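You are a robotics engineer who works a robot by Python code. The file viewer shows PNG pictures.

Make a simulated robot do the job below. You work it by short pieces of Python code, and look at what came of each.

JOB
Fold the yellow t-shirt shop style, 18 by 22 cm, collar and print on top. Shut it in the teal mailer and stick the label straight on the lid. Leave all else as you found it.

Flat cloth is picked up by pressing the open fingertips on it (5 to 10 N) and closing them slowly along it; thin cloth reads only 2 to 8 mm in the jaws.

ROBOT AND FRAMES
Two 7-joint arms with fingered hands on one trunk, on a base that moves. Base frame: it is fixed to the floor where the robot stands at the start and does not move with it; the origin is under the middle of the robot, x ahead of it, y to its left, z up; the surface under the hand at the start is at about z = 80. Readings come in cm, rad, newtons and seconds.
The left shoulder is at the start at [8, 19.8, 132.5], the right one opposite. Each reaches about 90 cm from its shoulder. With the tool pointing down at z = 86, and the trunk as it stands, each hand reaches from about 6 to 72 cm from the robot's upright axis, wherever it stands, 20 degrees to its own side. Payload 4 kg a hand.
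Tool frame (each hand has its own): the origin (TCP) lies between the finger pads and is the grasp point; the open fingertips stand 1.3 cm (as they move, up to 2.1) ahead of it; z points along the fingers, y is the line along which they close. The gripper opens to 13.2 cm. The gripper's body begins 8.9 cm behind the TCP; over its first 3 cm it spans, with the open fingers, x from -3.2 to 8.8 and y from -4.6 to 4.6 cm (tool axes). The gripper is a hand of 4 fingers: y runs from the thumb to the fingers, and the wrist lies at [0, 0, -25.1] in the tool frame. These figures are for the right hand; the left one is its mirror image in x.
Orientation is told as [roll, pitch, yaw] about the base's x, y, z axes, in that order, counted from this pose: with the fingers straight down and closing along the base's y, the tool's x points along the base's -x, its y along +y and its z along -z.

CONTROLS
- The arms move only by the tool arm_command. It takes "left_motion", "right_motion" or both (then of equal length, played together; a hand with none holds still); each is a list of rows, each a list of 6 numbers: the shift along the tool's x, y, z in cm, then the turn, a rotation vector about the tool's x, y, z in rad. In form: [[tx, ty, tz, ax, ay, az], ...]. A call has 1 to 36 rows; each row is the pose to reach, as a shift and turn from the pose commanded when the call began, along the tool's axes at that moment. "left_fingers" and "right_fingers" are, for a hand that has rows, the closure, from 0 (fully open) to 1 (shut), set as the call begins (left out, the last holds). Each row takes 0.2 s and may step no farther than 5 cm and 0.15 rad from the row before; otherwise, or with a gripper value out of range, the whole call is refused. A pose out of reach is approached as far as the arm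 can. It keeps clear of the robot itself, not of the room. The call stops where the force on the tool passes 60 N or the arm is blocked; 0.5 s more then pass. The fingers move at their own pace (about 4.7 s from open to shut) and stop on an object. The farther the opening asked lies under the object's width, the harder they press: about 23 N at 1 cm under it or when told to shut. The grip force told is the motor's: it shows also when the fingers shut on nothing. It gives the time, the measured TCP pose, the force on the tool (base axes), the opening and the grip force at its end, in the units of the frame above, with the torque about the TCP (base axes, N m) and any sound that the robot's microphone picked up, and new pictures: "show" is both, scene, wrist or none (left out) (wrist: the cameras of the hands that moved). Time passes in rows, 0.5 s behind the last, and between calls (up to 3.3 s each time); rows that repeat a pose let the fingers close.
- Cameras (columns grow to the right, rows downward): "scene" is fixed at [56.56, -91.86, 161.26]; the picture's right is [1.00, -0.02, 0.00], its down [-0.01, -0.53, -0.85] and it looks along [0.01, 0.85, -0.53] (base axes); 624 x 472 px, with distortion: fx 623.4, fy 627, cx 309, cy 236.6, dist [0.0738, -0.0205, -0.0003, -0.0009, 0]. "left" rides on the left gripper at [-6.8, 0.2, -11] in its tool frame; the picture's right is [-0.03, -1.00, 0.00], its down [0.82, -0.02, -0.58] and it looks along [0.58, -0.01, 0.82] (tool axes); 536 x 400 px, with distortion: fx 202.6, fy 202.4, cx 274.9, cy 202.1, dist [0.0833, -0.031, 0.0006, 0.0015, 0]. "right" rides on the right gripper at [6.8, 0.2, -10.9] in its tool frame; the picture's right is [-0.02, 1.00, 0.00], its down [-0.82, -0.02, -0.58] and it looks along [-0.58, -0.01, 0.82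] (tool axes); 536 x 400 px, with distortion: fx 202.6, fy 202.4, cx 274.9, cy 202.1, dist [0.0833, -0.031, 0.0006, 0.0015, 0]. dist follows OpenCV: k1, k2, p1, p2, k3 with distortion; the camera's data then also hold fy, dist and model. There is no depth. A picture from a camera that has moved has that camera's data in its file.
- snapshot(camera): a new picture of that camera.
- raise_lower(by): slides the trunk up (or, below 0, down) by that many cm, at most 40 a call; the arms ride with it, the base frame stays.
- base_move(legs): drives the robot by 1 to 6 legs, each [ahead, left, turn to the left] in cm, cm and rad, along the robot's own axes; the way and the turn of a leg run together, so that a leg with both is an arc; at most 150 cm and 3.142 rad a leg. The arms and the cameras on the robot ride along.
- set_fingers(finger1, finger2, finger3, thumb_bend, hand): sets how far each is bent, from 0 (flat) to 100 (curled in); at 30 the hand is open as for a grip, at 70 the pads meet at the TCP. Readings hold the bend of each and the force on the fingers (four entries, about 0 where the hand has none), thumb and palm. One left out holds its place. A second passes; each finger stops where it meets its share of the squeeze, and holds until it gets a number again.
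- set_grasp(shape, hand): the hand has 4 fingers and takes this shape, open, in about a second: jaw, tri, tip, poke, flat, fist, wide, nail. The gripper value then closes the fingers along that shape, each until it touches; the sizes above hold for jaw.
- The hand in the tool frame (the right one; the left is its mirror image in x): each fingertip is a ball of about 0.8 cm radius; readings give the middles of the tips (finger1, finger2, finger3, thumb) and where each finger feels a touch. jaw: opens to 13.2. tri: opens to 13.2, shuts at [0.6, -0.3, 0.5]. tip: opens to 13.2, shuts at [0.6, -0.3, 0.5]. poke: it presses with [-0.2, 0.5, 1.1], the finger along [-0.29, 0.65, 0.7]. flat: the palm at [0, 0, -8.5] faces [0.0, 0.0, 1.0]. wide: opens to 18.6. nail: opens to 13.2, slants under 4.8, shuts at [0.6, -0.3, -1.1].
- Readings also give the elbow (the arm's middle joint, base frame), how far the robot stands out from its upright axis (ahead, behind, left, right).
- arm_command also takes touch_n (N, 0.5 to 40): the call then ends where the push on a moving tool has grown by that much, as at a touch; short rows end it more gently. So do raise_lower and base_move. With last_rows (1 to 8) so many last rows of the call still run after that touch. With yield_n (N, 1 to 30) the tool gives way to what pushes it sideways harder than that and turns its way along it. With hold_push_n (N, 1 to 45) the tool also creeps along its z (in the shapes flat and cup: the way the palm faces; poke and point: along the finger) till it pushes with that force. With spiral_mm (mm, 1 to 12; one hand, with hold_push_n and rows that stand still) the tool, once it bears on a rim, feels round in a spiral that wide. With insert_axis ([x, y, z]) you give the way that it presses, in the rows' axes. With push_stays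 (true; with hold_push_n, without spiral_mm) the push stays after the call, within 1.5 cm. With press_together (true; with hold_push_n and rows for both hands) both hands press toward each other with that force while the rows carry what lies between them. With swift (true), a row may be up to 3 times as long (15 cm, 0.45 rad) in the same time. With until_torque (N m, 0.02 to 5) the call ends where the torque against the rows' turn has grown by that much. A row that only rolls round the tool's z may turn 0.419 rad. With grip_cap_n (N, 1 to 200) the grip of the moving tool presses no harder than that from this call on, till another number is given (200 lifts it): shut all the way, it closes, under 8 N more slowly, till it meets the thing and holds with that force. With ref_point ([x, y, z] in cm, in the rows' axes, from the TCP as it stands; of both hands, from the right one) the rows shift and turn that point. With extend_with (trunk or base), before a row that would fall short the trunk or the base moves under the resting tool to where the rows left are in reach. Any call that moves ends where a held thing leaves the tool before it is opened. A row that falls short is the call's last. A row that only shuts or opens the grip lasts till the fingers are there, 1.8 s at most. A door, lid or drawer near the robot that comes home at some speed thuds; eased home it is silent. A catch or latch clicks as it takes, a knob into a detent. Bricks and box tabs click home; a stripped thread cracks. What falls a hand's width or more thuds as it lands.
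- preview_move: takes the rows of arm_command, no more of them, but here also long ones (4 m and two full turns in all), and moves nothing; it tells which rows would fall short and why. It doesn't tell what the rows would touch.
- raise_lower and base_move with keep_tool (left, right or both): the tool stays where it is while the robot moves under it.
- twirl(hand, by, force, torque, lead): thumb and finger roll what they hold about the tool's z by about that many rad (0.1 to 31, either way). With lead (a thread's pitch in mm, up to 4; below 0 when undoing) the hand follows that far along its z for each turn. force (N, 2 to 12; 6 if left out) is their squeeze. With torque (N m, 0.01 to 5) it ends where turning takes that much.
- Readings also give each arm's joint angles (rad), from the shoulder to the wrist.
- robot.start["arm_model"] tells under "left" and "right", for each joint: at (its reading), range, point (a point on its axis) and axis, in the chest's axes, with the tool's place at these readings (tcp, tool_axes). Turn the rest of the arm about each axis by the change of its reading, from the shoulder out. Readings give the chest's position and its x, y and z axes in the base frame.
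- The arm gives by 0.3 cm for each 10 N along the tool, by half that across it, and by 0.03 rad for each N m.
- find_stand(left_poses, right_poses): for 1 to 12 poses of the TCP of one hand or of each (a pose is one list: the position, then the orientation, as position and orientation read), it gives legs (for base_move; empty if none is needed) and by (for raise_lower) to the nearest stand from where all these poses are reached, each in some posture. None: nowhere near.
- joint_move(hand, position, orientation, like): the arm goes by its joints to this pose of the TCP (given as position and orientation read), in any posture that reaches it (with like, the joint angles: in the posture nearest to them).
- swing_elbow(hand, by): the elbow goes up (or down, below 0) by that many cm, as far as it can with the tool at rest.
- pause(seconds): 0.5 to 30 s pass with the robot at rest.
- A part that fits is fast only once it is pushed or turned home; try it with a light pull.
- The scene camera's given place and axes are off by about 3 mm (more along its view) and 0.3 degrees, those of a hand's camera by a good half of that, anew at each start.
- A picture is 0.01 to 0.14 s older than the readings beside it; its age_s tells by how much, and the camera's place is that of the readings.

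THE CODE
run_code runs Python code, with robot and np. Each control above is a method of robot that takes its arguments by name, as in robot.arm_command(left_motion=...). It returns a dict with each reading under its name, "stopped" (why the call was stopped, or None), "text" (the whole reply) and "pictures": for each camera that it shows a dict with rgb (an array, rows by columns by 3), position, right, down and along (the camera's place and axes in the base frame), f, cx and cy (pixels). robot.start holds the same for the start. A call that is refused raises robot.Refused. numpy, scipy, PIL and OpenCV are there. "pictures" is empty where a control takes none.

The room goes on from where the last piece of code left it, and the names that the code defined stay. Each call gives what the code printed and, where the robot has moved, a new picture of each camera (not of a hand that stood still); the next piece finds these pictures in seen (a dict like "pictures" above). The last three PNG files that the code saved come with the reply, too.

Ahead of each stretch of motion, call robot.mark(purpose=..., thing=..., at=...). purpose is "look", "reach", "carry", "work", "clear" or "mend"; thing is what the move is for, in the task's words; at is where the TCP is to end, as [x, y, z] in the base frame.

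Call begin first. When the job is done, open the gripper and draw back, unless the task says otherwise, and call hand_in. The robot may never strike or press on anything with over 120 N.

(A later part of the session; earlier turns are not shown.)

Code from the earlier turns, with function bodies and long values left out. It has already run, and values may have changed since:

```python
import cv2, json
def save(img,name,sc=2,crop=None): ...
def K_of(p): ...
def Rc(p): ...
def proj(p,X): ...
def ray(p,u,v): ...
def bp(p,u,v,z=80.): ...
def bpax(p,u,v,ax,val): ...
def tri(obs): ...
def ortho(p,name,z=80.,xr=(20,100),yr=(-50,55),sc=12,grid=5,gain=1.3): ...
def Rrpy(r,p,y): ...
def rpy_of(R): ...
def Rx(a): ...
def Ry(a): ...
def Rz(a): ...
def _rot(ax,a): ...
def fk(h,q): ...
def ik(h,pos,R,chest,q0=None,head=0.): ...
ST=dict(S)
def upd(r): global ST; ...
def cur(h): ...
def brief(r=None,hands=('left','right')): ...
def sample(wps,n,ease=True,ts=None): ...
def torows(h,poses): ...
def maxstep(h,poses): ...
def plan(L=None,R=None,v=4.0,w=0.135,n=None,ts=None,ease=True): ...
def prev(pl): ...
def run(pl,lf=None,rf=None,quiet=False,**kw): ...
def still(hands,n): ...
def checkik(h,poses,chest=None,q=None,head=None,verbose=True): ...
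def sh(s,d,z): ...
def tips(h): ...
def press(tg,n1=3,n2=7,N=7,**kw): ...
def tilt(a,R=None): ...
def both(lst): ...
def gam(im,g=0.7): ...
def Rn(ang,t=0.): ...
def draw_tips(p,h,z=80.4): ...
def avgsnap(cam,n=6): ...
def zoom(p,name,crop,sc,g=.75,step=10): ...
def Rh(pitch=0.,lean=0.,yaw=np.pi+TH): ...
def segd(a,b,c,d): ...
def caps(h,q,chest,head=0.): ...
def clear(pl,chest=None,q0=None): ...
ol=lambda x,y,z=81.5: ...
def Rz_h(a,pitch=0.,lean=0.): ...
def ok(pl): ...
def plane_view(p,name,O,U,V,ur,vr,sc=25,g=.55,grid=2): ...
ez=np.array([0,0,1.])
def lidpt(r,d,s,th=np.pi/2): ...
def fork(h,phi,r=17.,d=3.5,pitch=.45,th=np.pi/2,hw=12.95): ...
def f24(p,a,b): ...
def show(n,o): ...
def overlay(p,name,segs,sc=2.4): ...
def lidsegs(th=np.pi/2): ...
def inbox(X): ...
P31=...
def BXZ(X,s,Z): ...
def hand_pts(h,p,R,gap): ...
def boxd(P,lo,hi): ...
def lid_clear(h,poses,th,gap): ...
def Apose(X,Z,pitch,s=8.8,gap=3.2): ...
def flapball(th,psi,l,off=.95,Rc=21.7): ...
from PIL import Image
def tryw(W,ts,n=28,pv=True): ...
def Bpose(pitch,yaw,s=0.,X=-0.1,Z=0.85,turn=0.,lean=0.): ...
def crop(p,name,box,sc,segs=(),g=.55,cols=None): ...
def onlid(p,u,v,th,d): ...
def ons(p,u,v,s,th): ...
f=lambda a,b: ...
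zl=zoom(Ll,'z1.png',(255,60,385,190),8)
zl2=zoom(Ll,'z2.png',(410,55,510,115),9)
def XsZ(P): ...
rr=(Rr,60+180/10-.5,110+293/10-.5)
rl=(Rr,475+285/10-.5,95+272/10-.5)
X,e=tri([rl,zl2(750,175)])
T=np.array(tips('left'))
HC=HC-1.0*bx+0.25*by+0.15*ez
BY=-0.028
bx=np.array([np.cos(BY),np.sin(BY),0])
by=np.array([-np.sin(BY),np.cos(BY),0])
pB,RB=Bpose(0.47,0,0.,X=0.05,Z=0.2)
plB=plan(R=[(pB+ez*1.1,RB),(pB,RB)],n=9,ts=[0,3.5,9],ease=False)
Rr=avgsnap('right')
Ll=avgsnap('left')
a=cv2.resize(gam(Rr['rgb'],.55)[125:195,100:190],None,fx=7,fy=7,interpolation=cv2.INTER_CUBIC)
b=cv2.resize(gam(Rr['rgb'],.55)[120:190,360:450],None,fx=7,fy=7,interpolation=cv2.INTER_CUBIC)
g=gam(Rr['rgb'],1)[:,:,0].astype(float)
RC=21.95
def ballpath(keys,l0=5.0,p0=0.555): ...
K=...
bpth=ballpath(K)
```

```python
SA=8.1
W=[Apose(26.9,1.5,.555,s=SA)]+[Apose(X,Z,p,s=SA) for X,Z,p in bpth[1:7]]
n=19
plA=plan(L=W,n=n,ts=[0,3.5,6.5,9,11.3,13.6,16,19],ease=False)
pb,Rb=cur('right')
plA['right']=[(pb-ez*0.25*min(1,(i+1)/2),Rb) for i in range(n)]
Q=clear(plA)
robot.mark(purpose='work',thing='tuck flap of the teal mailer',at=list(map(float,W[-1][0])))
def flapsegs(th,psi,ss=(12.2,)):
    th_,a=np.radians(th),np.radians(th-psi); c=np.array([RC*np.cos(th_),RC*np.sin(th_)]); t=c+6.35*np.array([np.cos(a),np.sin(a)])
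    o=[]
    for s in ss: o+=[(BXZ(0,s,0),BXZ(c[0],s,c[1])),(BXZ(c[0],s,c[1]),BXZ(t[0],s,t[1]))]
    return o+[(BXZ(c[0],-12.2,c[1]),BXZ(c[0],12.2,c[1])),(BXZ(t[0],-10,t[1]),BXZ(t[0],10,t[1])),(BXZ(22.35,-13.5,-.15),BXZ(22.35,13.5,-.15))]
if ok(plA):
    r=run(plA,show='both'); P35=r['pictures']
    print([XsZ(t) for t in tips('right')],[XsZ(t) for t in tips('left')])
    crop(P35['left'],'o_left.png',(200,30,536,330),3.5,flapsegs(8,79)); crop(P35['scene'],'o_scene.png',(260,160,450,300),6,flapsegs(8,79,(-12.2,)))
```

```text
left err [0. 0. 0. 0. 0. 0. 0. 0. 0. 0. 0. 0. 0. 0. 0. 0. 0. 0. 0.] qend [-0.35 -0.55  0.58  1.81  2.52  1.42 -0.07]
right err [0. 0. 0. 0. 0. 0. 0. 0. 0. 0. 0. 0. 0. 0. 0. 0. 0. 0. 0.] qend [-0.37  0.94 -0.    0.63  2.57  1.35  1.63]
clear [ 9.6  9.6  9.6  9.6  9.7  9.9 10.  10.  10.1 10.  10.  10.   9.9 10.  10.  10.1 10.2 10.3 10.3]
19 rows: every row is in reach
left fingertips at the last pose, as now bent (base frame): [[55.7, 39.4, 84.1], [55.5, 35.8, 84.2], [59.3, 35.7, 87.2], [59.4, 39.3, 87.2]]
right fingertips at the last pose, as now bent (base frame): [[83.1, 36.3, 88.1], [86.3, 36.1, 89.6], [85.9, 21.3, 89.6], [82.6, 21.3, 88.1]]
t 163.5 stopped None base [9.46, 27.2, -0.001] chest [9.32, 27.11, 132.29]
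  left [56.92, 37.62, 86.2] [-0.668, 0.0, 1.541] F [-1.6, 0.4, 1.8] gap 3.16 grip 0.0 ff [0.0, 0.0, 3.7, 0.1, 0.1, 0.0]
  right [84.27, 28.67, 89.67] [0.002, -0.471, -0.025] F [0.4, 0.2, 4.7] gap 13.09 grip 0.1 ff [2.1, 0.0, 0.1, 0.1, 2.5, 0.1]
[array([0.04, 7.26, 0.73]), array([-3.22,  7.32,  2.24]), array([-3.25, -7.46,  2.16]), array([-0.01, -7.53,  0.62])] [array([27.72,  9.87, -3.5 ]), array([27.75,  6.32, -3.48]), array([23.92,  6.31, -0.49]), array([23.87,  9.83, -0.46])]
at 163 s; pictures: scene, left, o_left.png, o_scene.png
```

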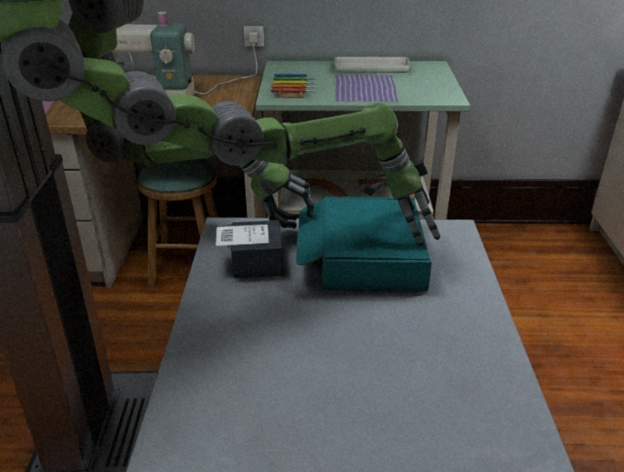

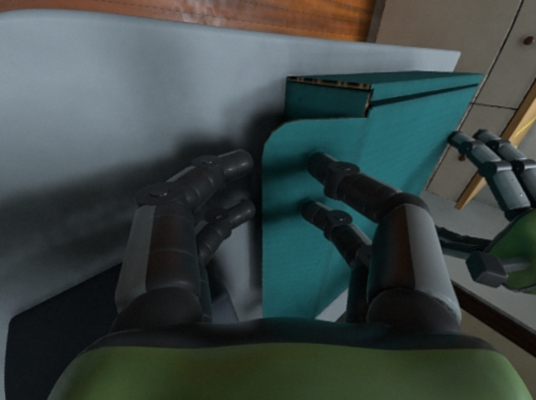

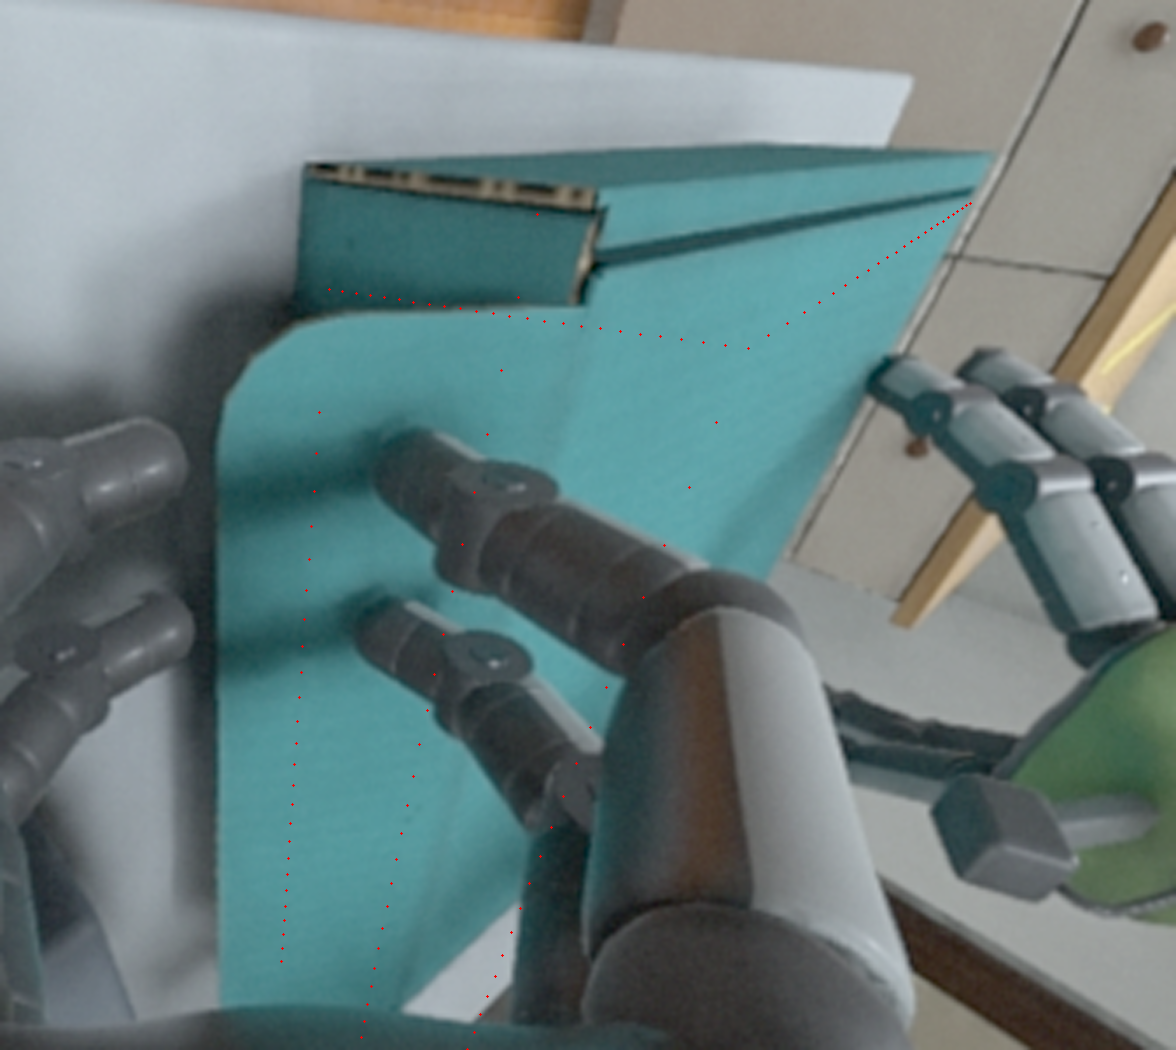

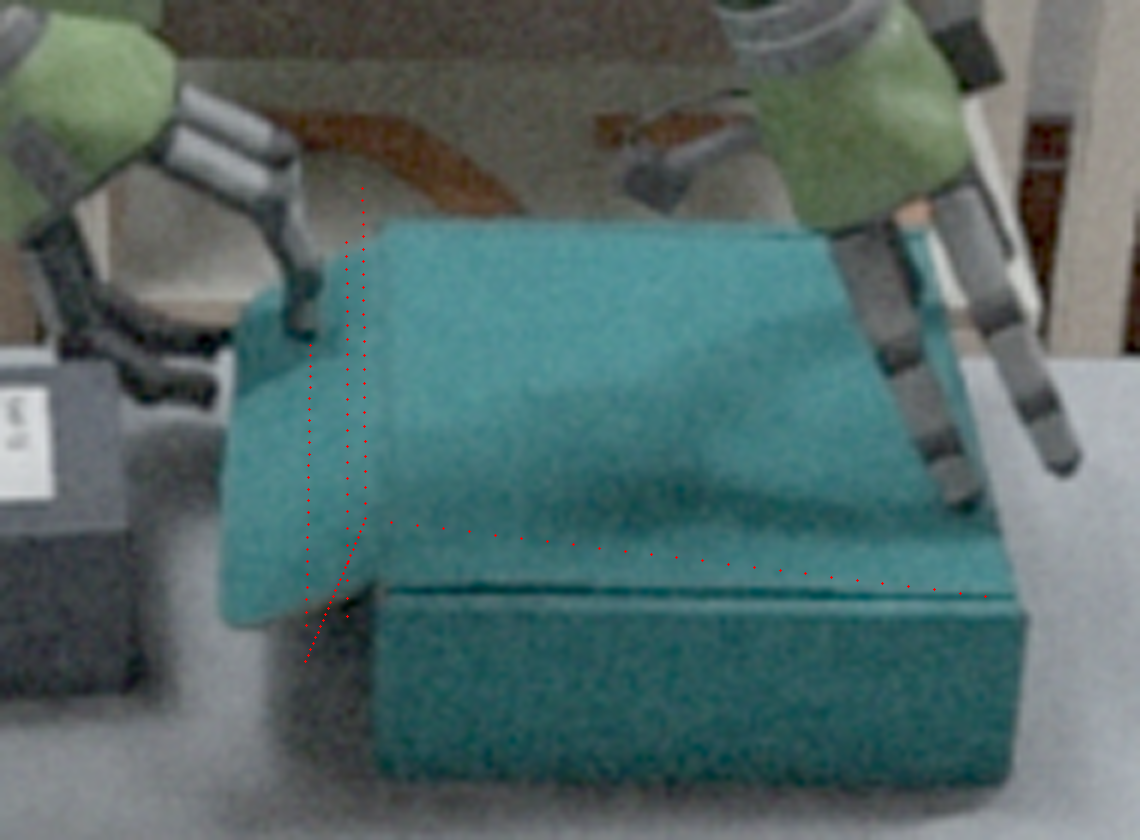

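```python
Rr=avgsnap('right'); Ll=avgsnap('left')
Image.fromarray(cv2.resize(gam(Rr['rgb'],.6)[100:260],None,fx=2.6,fy=2.6,interpolation=cv2.INTER_CUBIC)).save('z1.png')
zl=zoom(Ll,'z2.png',(250,60,390,200),7)
g=Rr['rgb'][:,:,0].astype(float)
for u in (200,230,270,310,340):
    col=g[150:180,u]; lo,hi=col[:4].mean(),col.max(); k=np.argmax(col>(lo+hi)/2); v=150+k-1+((lo+hi)/2-col[k-1])/(col[k]-col[k-1])
    print(u,round(v,1),XsZ(bp(Rr,u,v,87.7)))
for pitch in (0.45,0.5,0.55):
    p,R=Bpose(pitch,0,0,X=-2.8,Z=-.2)
    q,e=ik('right',p,R,np.array(ST['chest position']),ST['right_joint angles'],0); print(pitch,p,round(e,2),q)
```

```text
200 164.6 [-1.2  -5.1  -0.05]
230 164.3 [-1.22 -3.11 -0.05]
270 164.1 [-1.28 -0.43 -0.05]
310 163.4 [-1.3   2.27 -0.05]
340 163.0 [-1.35  4.26 -0.05]
0.45 [87.11 28.67 88.78] 1.09 [-0.35  1.24 -0.21  0.33  2.66  1.06  1.74]
0.5 [87.05 28.67 88.85] 0.46 [-0.36  1.23 -0.21  0.33  2.63  1.03  1.78]
0.55 [86.98 28.68 88.92] 0.0 [-0.37  1.11 -0.14  0.44  2.6   1.08  1.78]
at 163 s; pictures: z1.png, z2.png
```

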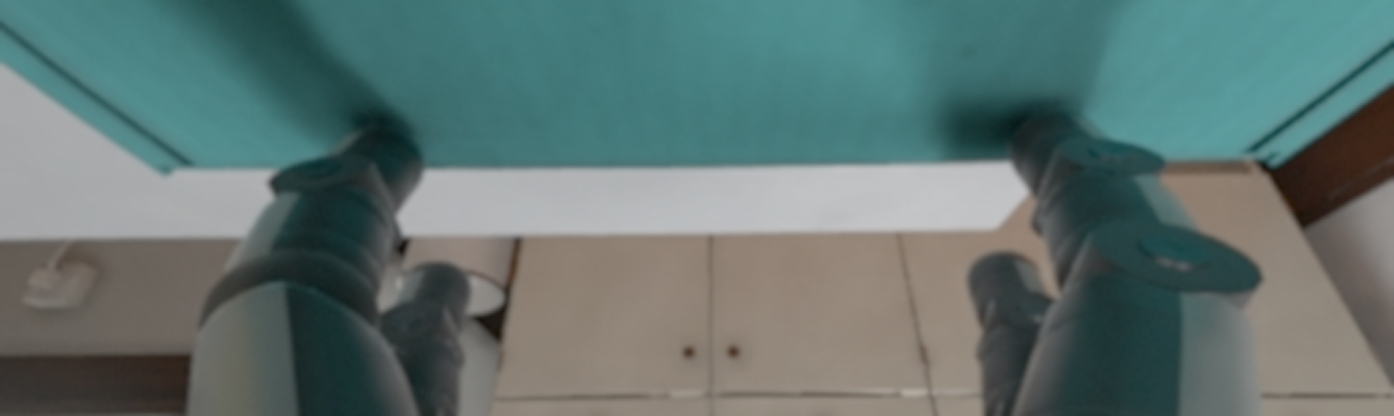

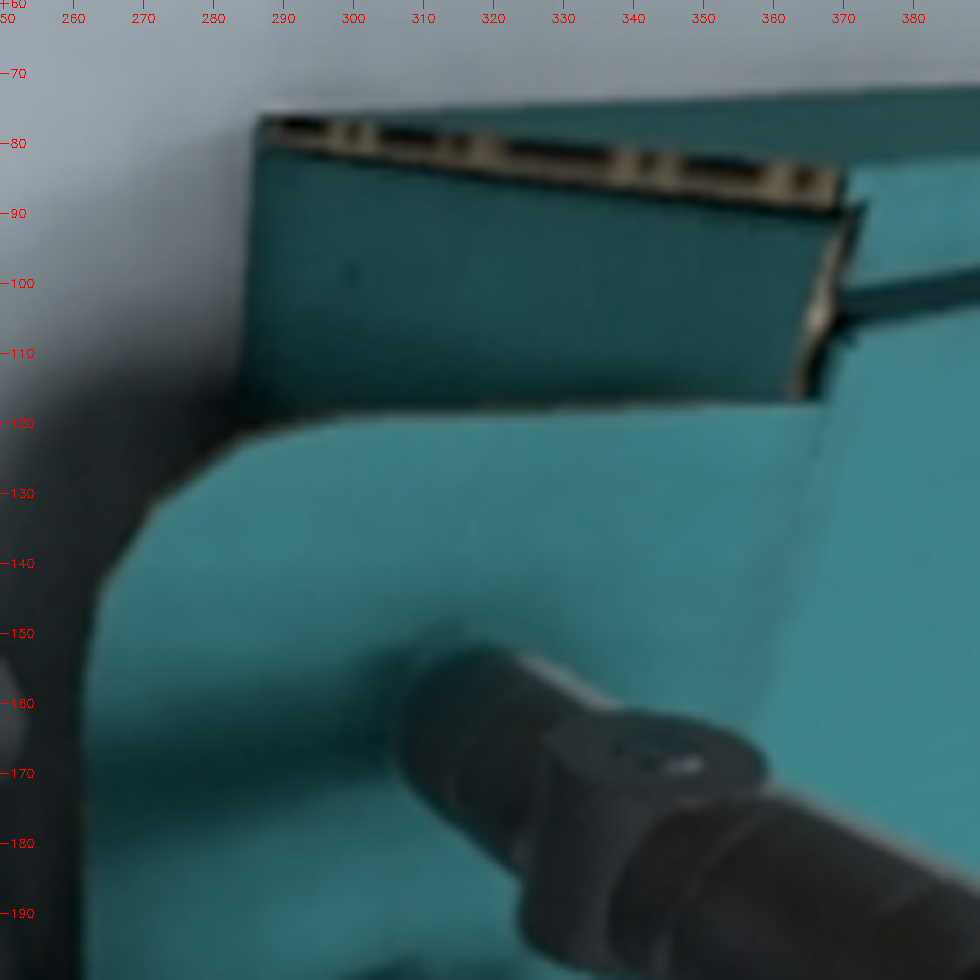

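```python
def onS(ob,s):
    p,u,v=ob; dd=ray(p,u,v); t=(s-(p['position']-HC)@by)/(dd@by); return XsZ(p['position']+t*dd)
print('cam',XsZ(Ll['position']))
print('front-left bottom',XsZ(bp(*zl(258,118),80)),XsZ(bp(*zl(258,118),80.3)))
for s in (13.4,13.6,13.8): print(s,'bottom',onS(zl(258,118),s),'top',onS(zl(845,170),s))
for s in (11.7,11.9,12.1): print(s,'root',onS(zl(822,403),s),'side end',onS(zl(345,417),s))
for z in (87.5,87.7,87.9): print(z,'wall outer',XsZ(bp(*zl(790,398),z)),'inner',XsZ(bp(*zl(812,398),z)),'crease',XsZ(bp(*zl(762,690),z+.3)),XsZ(bp(*zl(815,440),z+.3)))
for z in (84.6,85,85.4): print(z,'tip',XsZ(bp(*zl(84,900),z)))
```

```text
cam [33.08 14.96  6.86]
front-left bottom [20.36 13.59 -7.75] [20.62 13.61 -7.45]
13.4 bottom [18.64 13.4  -9.73] top [17.57 13.4  -2.09]
13.6 bottom [20.49 13.6  -7.61] top [19.56 13.6  -0.94]
13.8 bottom [22.34 13.8  -5.48] top [21.55 13.8   0.21]
11.7 root [19.11 11.7  -0.79] side end [23.17 11.7  -3.09]
11.9 root [19.97 11.9  -0.32] side end [23.78 11.9  -2.48]
12.1 root [20.83 12.1   0.15] side end [24.38 12.1  -1.87]
87.5 wall outer [20.64 12.04 -0.25] inner [20.29 12.   -0.25] crease [20.25  9.38  0.05] [20.59 11.75  0.05]
87.7 wall outer [20.99 12.13 -0.05] inner [20.65 12.08 -0.05] crease [20.63  9.55  0.25] [20.96 11.85  0.25]
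87.9 wall outer [21.34 12.21  0.15] inner [21.01 12.16  0.15] crease [21.    9.71  0.45] [21.32 11.94  0.45]
84.6 tip [26.16  7.54 -3.15]
85 tip [26.44  7.83 -2.75]
85.4 tip [26.72  8.13 -2.35]
at 163 s; pictures: none, as the robot has not moved
```

```python
dz=0.17
Bw=[Bpose(p,0,0,X=X,Z=Z+dz) for X,Z,p in [(0,0.7,.47),(-0.4,1.3,.485),(-2.0,1.25,.535),(-2.75,0.55,.55),(-2.72,-0.2,.55),(-1.3,-0.2,.48)]]
SA=7.0
Aw=[Apose(25.2,-1.1,.60,s=7.35),Apose(25.8,-1.45,.56,s=SA),Apose(25.8,-1.45,.56,s=SA),Apose(26.8,-1.45,.555,s=SA)]
n=17
plh={'right':plan(R=Bw,n=n,ts=[0,2,4,7.5,9.7,11.7,17],ease=False)['right'],'left':plan(L=Aw,n=n,ts=[0,4,8,13,17],ease=False)['left']}
Q=clear(plh); print(Q['right'][:,3]); print(prev(plh)['text'][:100])
```

```text
right err [0. 0. 0. 0. 0. 0. 0. 0. 0. 0. 0. 0. 0. 0. 0. 0. 0.] qend [-0.37  1.08 -0.09  0.47  2.6   1.2   1.7 ]
left err [0. 0. 0. 0. 0. 0. 0. 0. 0. 0. 0. 0. 0. 0. 0. 0. 0.] qend [-0.4  -0.58  0.62  1.81  2.47  1.6  -0.11]
clear [10.2 10.   9.7  9.6  9.5  9.5  9.5  9.6  9.9  9.9 10.  10.1 10.4 10.6 10.7 10.7 10.6]
[0.65 0.64 0.66 0.65 0.65 0.63 0.61 0.58 0.53 0.51 0.48 0.46 0.43 0.41 0.42 0.45 0.47]
17 rows: every row is in reach
left fingertips at the last pose, as now bent (base frame): [[52.5, 38.4, 83.6], [52.4, 34.8, 83.6], [56.6, 34.7, 86.1], [56.6, 38.3, 86.2]]
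right fingertips at the last pose, as now bent (base frame): [[84.4, 36.2, 87.4], [87.7, 36.1, 89.0], [87.2, 21.3, 89.0], [84.0, 21.4, 87.4]]
every row is in reach
left fingertips at the last pose, as now bent (base frame): [[52.5, 38.4, 83.6
at 163 s; pictures: scene
```

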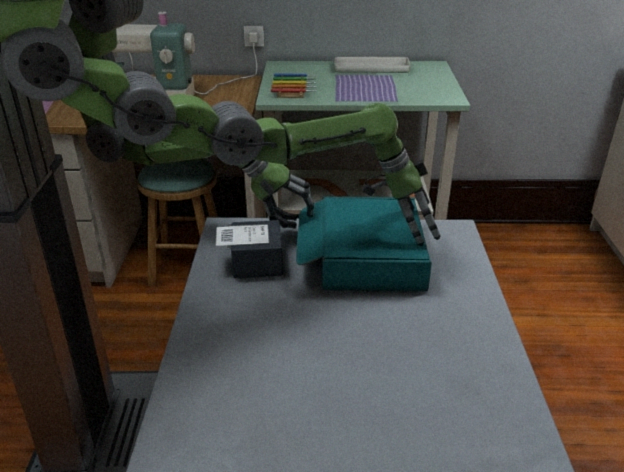

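```python
SA=7.6
Aw=[Apose(25.2,-1.1,.60,s=7.75),Apose(25.8,-1.45,.56,s=SA),Apose(25.8,-1.45,.56,s=SA),Apose(26.8,-1.45,.555,s=SA)]
plh['left']=plan(L=Aw,n=n,ts=[0,4,8,13,17],ease=False)['left']
robot.mark(purpose='mend',thing='teal mailer, stopped from sliding at its back wall',at=list(map(float,Bw[-1][0])))
if ok(plh):
    r=run(plh,show='both'); P36=r['pictures']
    print([XsZ(t) for t in tips('right')],[XsZ(t) for t in tips('left')])
    RC=21.85
    crop(P36['left'],'o_left.png',(200,30,536,330),3.5,flapsegs(0.5,27)); crop(P36['scene'],'o_scene.png',(260,160,450,300),6,flapsegs(.5,27,(-12.2,)))
    Rr=P36['right']; Image.fromarray(cv2.resize(gam(Rr['rgb'],.6)[60:260],None,fx=2.6,fy=2.6,interpolation=cv2.INTER_CUBIC)).save('z1.png')
```

```text
17 rows: every row is in reach
left fingertips at the last pose, as now bent (base frame): [[52.6, 39.0, 83.6], [52.4, 35.4, 83.6], [56.6, 35.3, 86.1], [56.6, 38.9, 86.2]]
right fingertips at the last pose, as now bent (base frame): [[84.4, 36.2, 87.4], [87.7, 36.1, 89.0], [87.2, 21.3, 89.0], [84.0, 21.4, 87.4]]
t 167.2 stopped None base [9.47, 27.2, -0.001] chest [9.45, 27.12, 132.29]
  right [85.75, 28.8, 88.81] [-0.005, -0.482, -0.033] F [4.4, -1.0, 0.6] gap 13.19 grip 0.1 ff [2.4, 0.1, 0.0, 0.0, 0.9, 0.0]
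  left [54.12, 37.13, 85.45] [-0.557, 0.0, 1.541] F [1.7, 0.0, 2.0] gap 3.2 grip 0.0 ff [0.0, 0.0, 3.1, 0.0, 0.1, 0.1]
[array([-1.53,  7.46, -0.33]), array([-4.77,  7.47,  1.36]), array([-4.64, -7.31,  1.36]), array([-1.52, -7.17, -0.26])] [array([30.71,  9.3 , -4.07]), array([30.74,  5.75, -4.05]), array([26.76,  5.71, -1.45]), array([26.77,  9.4 , -1.46])]
at 167 s; pictures: scene, right, left, o_left.png, o_scene.png, z1.png
```

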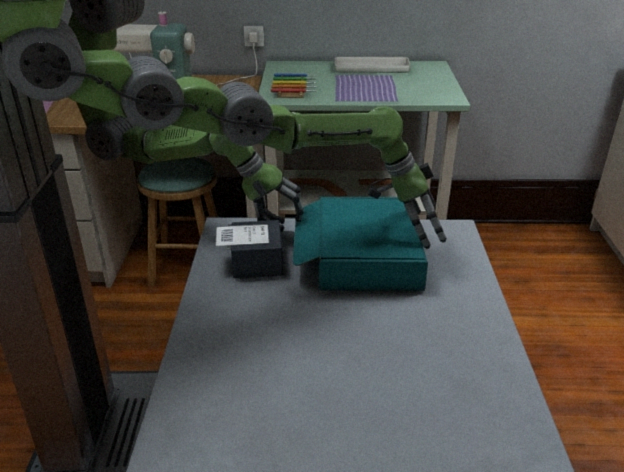

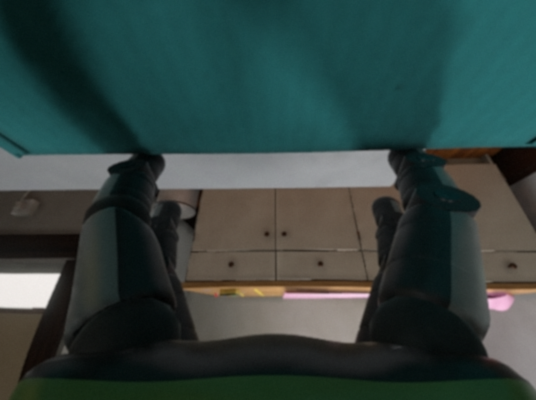

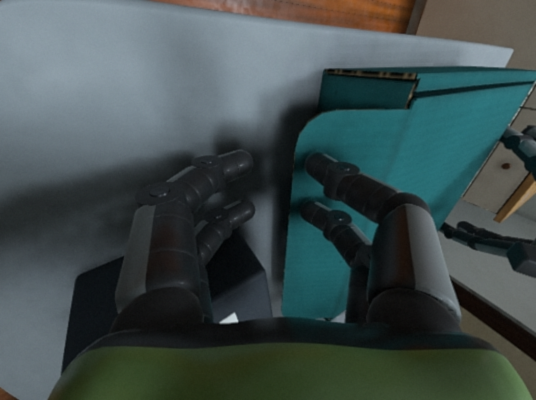

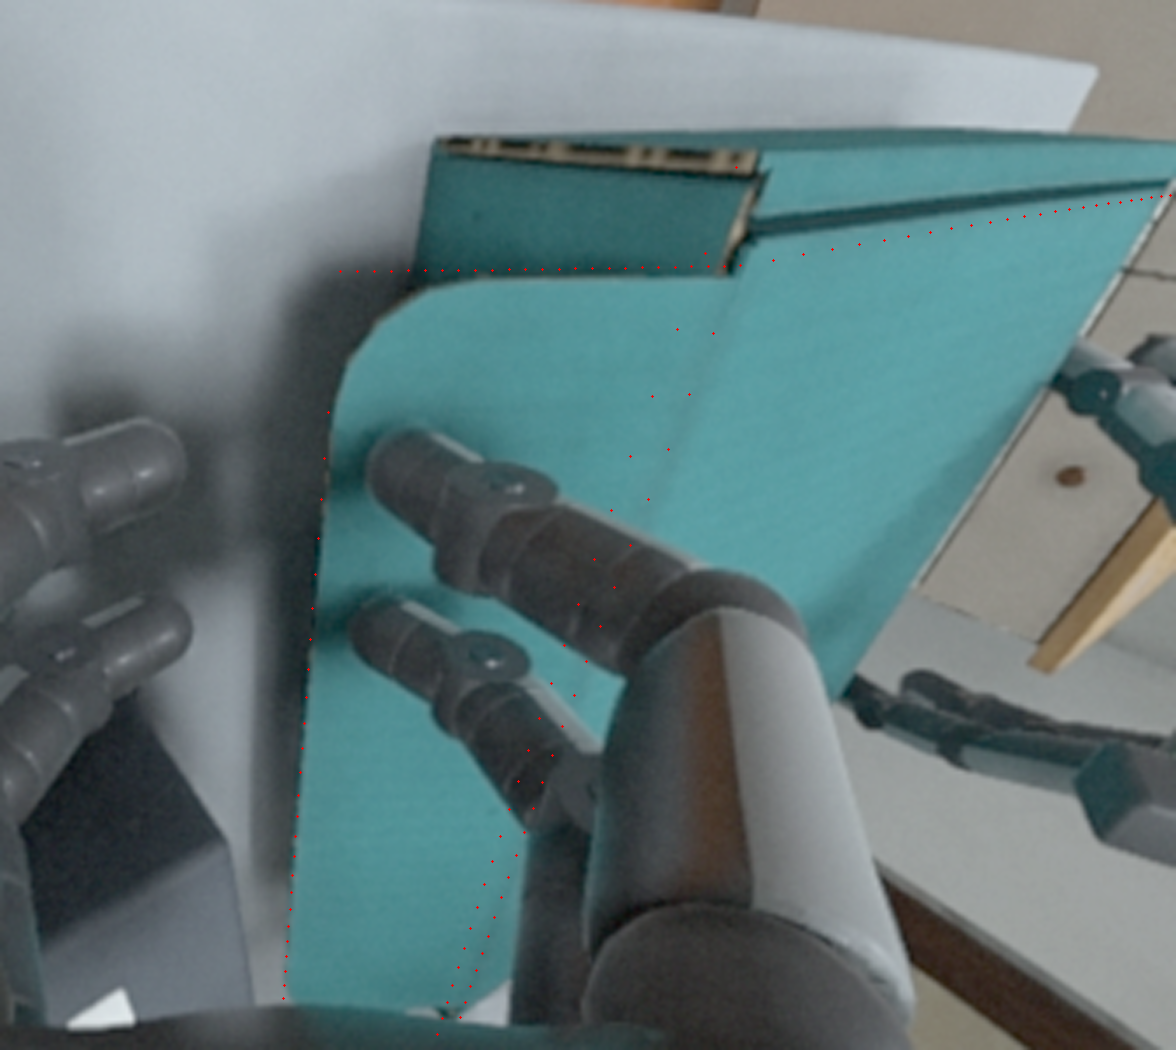

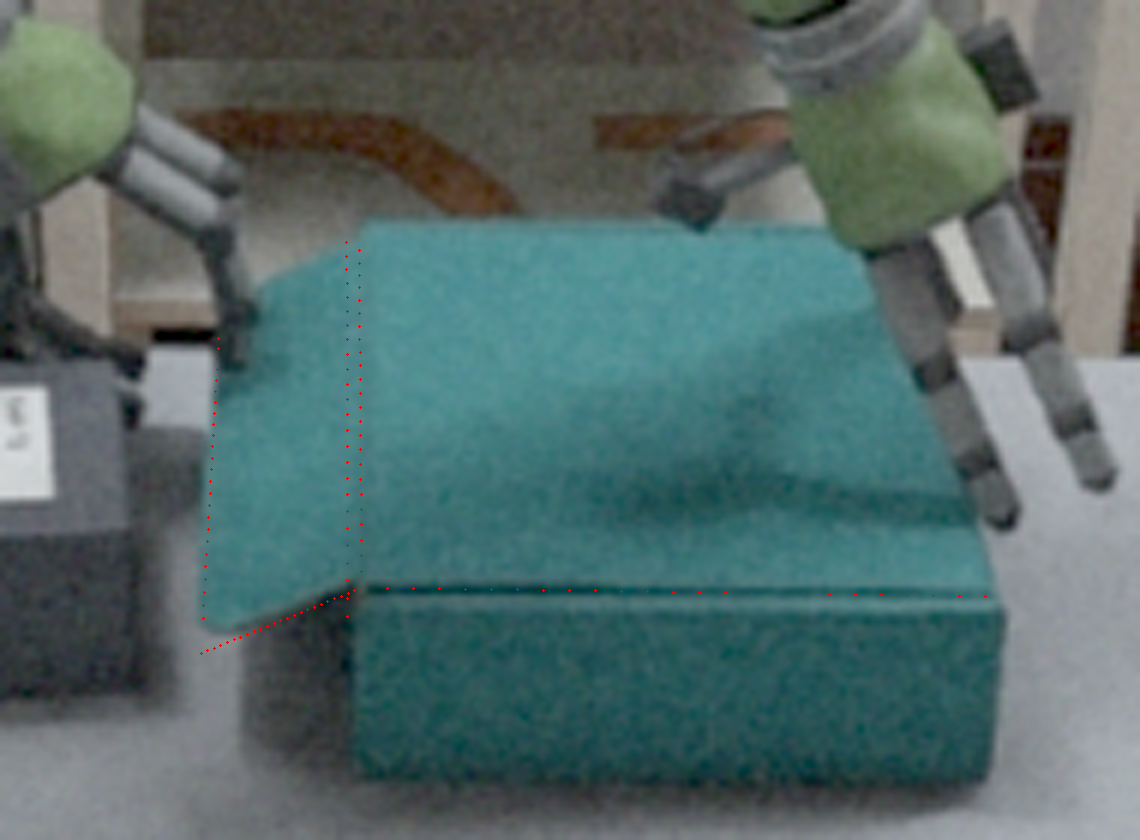

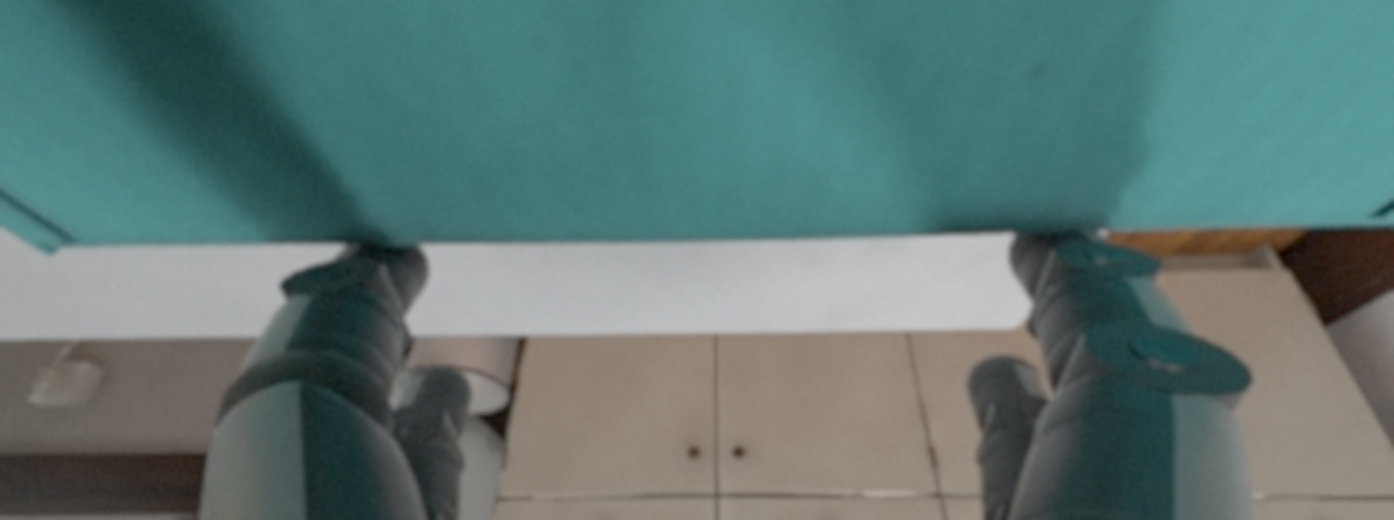

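```python
Wk=[(26.0,-2.18,.56),(25.1,-2.57,.575),(24.35,-2.58,.60),(23.85,-2.15,.63)]
W=[Apose(X,Z,p,s=SA) for X,Z,p in Wk]
plA=plan(L=W,n=10,ease=False)
robot.mark(purpose='work',thing='tuck flap of the teal mailer',at=list(map(float,W[-1][0])))
if ok(plA):
    r=run(plA,touch_n=13,show='both'); P37=r['pictures']; brief(r,('right',))
    print([XsZ(t) for t in tips('right')],[XsZ(t) for t in tips('left')])
    crop(P37['left'],'o_left.png',(200,30,536,330),3.5,flapsegs(4,72)); crop(P37['scene'],'o_scene.png',(260,160,450,300),6,flapsegs(4,72,(-12.2,)))
```

```text
10 rows: every row is in reach
left fingertips at the last pose, as now bent (base frame): [[55.6, 39.0, 82.6], [55.5, 35.4, 82.6], [59.4, 35.3, 85.5], [59.4, 38.9, 85.5]]
t 169.7 stopped None base [9.46, 27.2, -0.001] chest [9.4, 27.09, 132.29]
  left [56.77, 37.18, 84.53] [-0.628, 0.002, 1.543] F [-11.5, 1.7, 2.2] gap 3.09 grip 0.1 ff [0.0, 0.0, 4.3, 0.0, 5.8, 0.0]
t 169.7 stopped None base [9.46, 27.2, -0.001] chest [9.4, 27.09, 132.29]
  right [85.87, 28.64, 88.97] [-0.005, -0.487, -0.04] F [8.7, -2.4, -0.2] gap 13.16 grip 0.1 ff [6.5, 0.0, 0.1, 0.1, 1.5, 0.1]
[array([-1.73,  7.3 , -0.11]), array([-4.95,  7.3 ,  1.53]), array([-4.71, -7.48,  1.53]), array([-1.43, -7.45, -0.07])] [array([27.94,  9.42, -5.11]), array([27.96,  5.87, -5.08]), array([24.17,  5.84, -2.2 ]), array([24.18,  9.46, -2.3 ])]
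at 170 s; pictures: scene, left, o_left.png, o_scene.png
```

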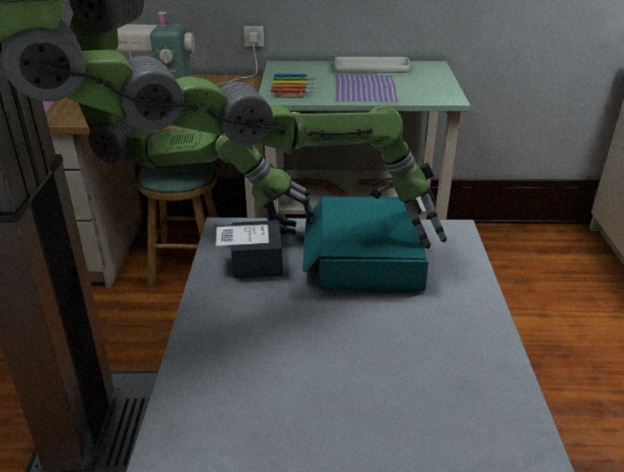

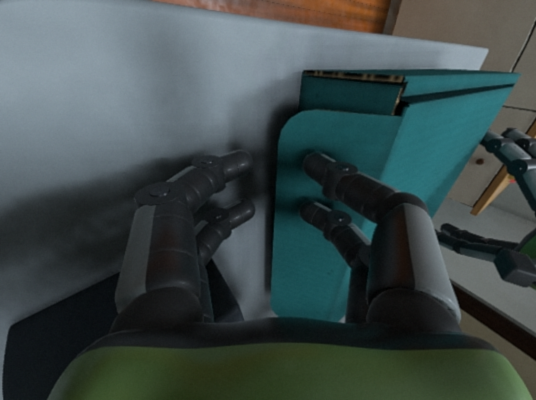

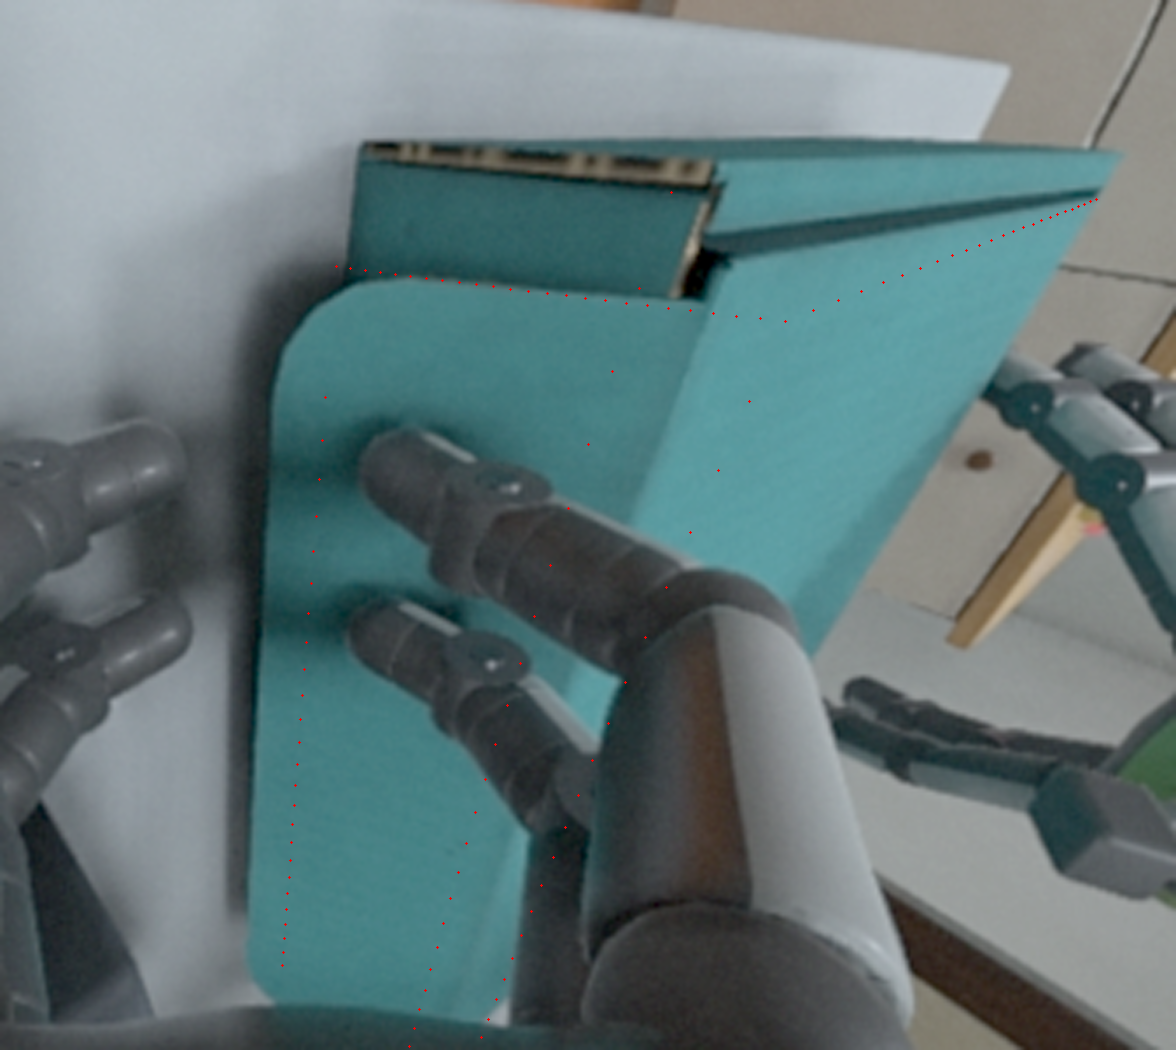

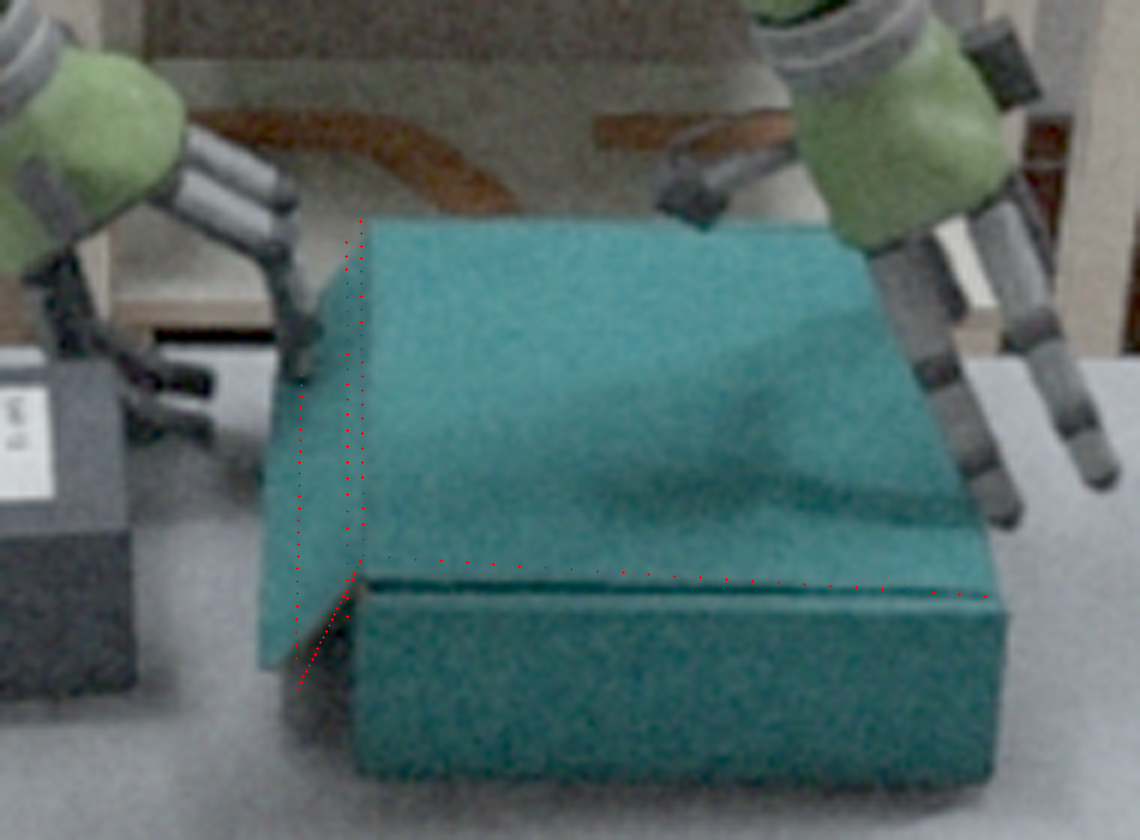

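```python
print(r['text'])
Ll=avgsnap('left'); S=avgsnap('scene',10)
zl=zoom(Ll,'z1.png',(265,55,425,215),6)
crop(S,'z2.png',(295,235,345,295),16)
print(ST['time'] if 'time' in ST else None)
```

```text
time: 169.7
left_position: [56.77, 37.18, 84.53]
left_orientation: [-0.628, 0.002, 1.543]
left_force: [-11.5, 1.7, 2.2]
left_wrist_torque: [-0.31, -0.22, -0.2]
left_finger_gap: 3.09
left_gripper_force: 0.1
left_shape: jaw
left_bend: [60.0, 60.0, 60.0, 61.0]
left_finger forces: [0.0, 0.0, 4.3, 0.0, 5.8, 0.0]
left_fingertips: [[-1.77, 2.38, 0.6], [1.78, 2.39, 0.57], [1.82, -2.37, 0.47], [-1.8, -2.31, 0.54]]
left_touch: [-, -, [2.19, -2.25, 1.4], [-1.44, -2.54, 1.39]]
left_joint angles: [-0.356, -0.527, 0.565, 1.773, 2.524, 1.438, -0.072]
left_elbow: [13.3, 48.3, 101.2]
right_position: [85.87, 28.64, 88.97]
right_orientation: [-0.005, -0.487, -0.04]
right_force: [8.7, -2.4, -0.2]
right_wrist_torque: [0.04, -0.21, -0.45]
right_finger_gap: 13.16
right_gripper_force: 0.1
right_shape: jaw
right_bend: [30.0, 30.0, 30.0, 30.0]
right_finger forces: [6.5, 0.0, 0.1, 0.1, 1.5, 0.1]
right_fingertips: [[1.79, 7.35, 0.52], [-1.82, 7.39, 0.58], [-1.77, -7.39, 0.62], [1.88, -7.4, 0.5]]
right_touch: [[2.42, 7.35, 0.14], -, -, [2.5, -7.31, 0.21]]
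right_joint angles: [-0.37, 1.1, -0.098, 0.443, 2.59, 1.182, 1.737]
right_elbow: [46.1, 18.5, 118.7]
left joints allow a turn about the tool's z of: [2.967, -2.967]
trunk travel left (down, up): [-73.3, 10.7]
robot x, y, heading: [9.46, 27.2, -0.001]
stands out: [80.0, 28.0, 30.0, 28.0]
chest position: [9.4, 27.09, 132.29]
chest axes: [[1.0, -0.0016, -0.0018], [0.0016, 1.0, -0.0003], [0.0018, 0.0003, 1.0]]
169.7
at 170 s; pictures: z1.png, z2.png
```

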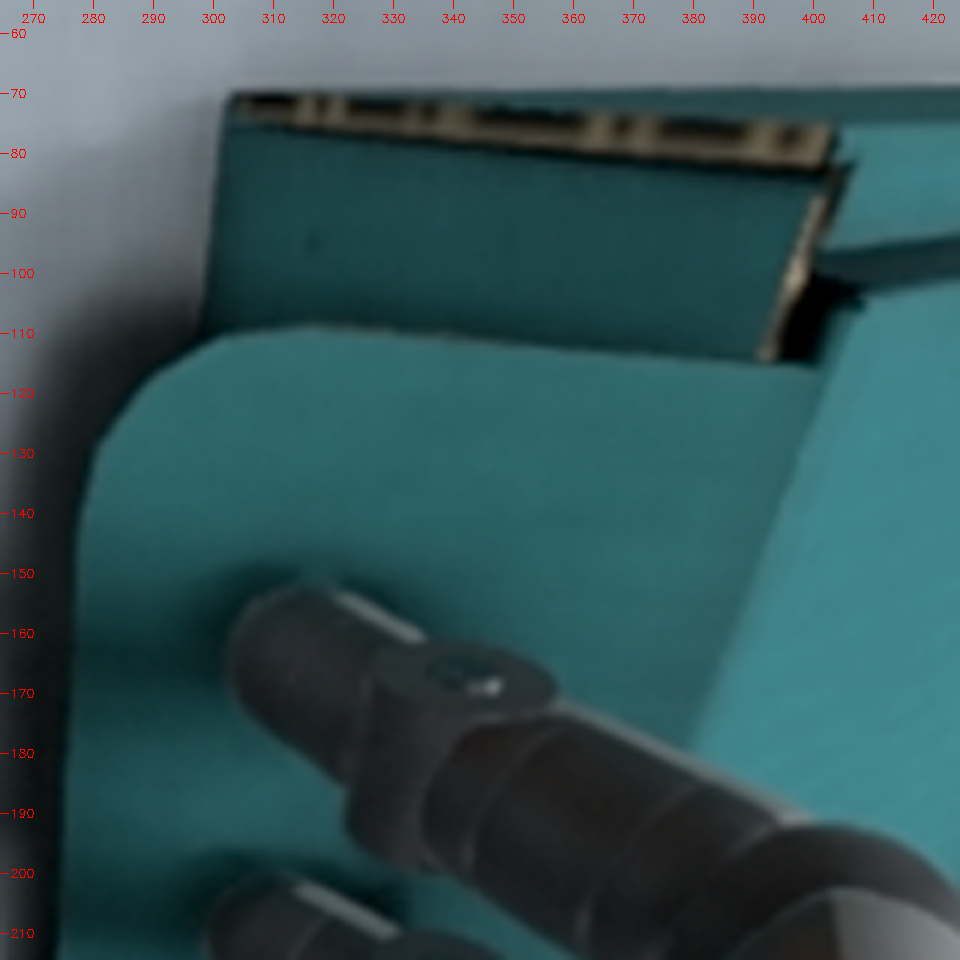

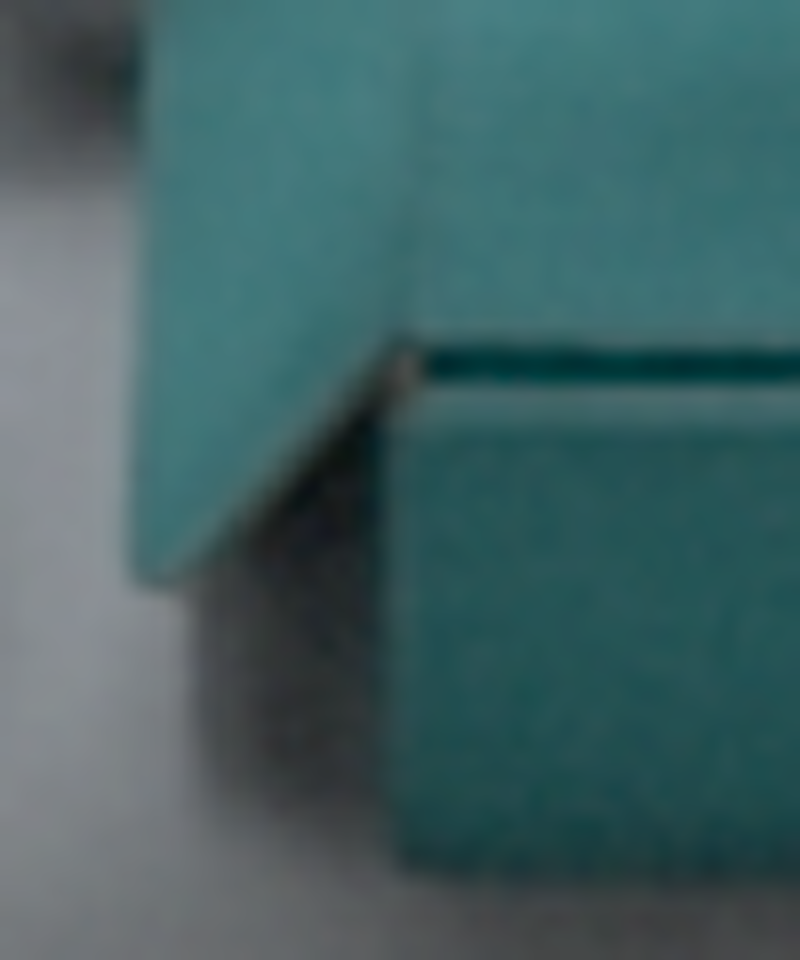

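```python
from scipy.optimize import least_squares
def fitflap(p,side,tip,crease,ball=None,x0=(21.5,.5,56,12.0),L=None,verbose=True):
    def dl(uv,A,B):
        d=ray(p,*uv); n=np.cross(A-p['position'],B-p['position']); n/=np.linalg.norm(n); return (d@n)/np.linalg.norm(d)*12
    def f(x):
        Xc,Zc,a,s,Lf=x; a=np.radians(a); Xt,Zt=Xc+Lf*np.cos(a),Zc-Lf*np.sin(a); o=[]
        o+=[dl(u,BXZ(Xc,s,Zc),BXZ(Xt,s,Zt)) for u in side]
        o+=[dl(u,BXZ(Xt,-5,Zt),BXZ(Xt,5,Zt)) for u in tip]
        o+=[dl(u,BXZ(Xc,-5,Zc),BXZ(Xc,5,Zc)) for u in crease]
        if ball is not None: o.append((ball[0]-Xc)*np.sin(a)+(ball[1]-Zc)*np.cos(a)-.78)
        o.append(.5*(Lf-(L or 6.35))); o.append(.1*(s-12.05))
        return o
    s=least_squares(f,list(x0)+[6.35]); Xc,Zc,a,ss,Lf=s.x
    if verbose: print('crease',np.round([Xc,Zc],2),'a',round(a,1),'s',round(ss,2),'L',round(Lf,2),'tip',np.round([Xc+Lf*np.cos(np.radians(a)),Zc-Lf*np.sin(np.radians(a))],2),'res',np.round(s.fun,2))
    return s.x
u=lambda a,b:zl(a,b)[1:]
fx=fitflap(Ll,[u(350,329),u(560,348),u(780,365)],[u(76,560),u(66,760),u(57,940)],[u(815,372),u(752,560),u(698,730)],ball=(24.175,-2.25))
for z in (87.5,87.65,87.8): print(z,'wall outer',XsZ(bp(*zl(758,355),z)),XsZ(bp(*zl(812,200),z)),'inner',XsZ(bp(*zl(776,355),z)))
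T=np.array(ST['left_fingertips']); print(T)
```

```text
crease [21.48  0.4 ] a 56.2 s 12.2 L 6.41 tip [25.04 -4.93] res [ 0.01 -0.   -0.01  0.03 -0.01 -0.04 -0.06  0.    0.08 -0.01  0.03  0.01]
87.5 wall outer [21.3  12.16 -0.25] [21.31 13.3  -0.25] inner [20.99 12.12 -0.25]
87.65 wall outer [21.6  12.22 -0.1 ] [21.61 13.33 -0.1 ] inner [21.31 12.19 -0.1 ]
87.8 wall outer [21.91 12.29  0.05] [21.92 13.37  0.05] inner [21.62 12.25  0.05]
[[-1.77  2.38  0.6 ]
 [ 1.78  2.39  0.57]
 [ 1.82 -2.37  0.47]
 [-1.8  -2.31  0.54]]
at 170 s; pictures: none, as the robot has not moved
```

```python
p=P31['left']; zz=zoom(p,'z1.png',(270,130,440,310),5,g=.5); zz2=zoom(Ll,'z2.png',(270,130,440,310),5,g=.6)
print(p['position'])
```

```text
[55.62 40.27 93.68]
at 170 s; pictures: z1.png, z2.png
```

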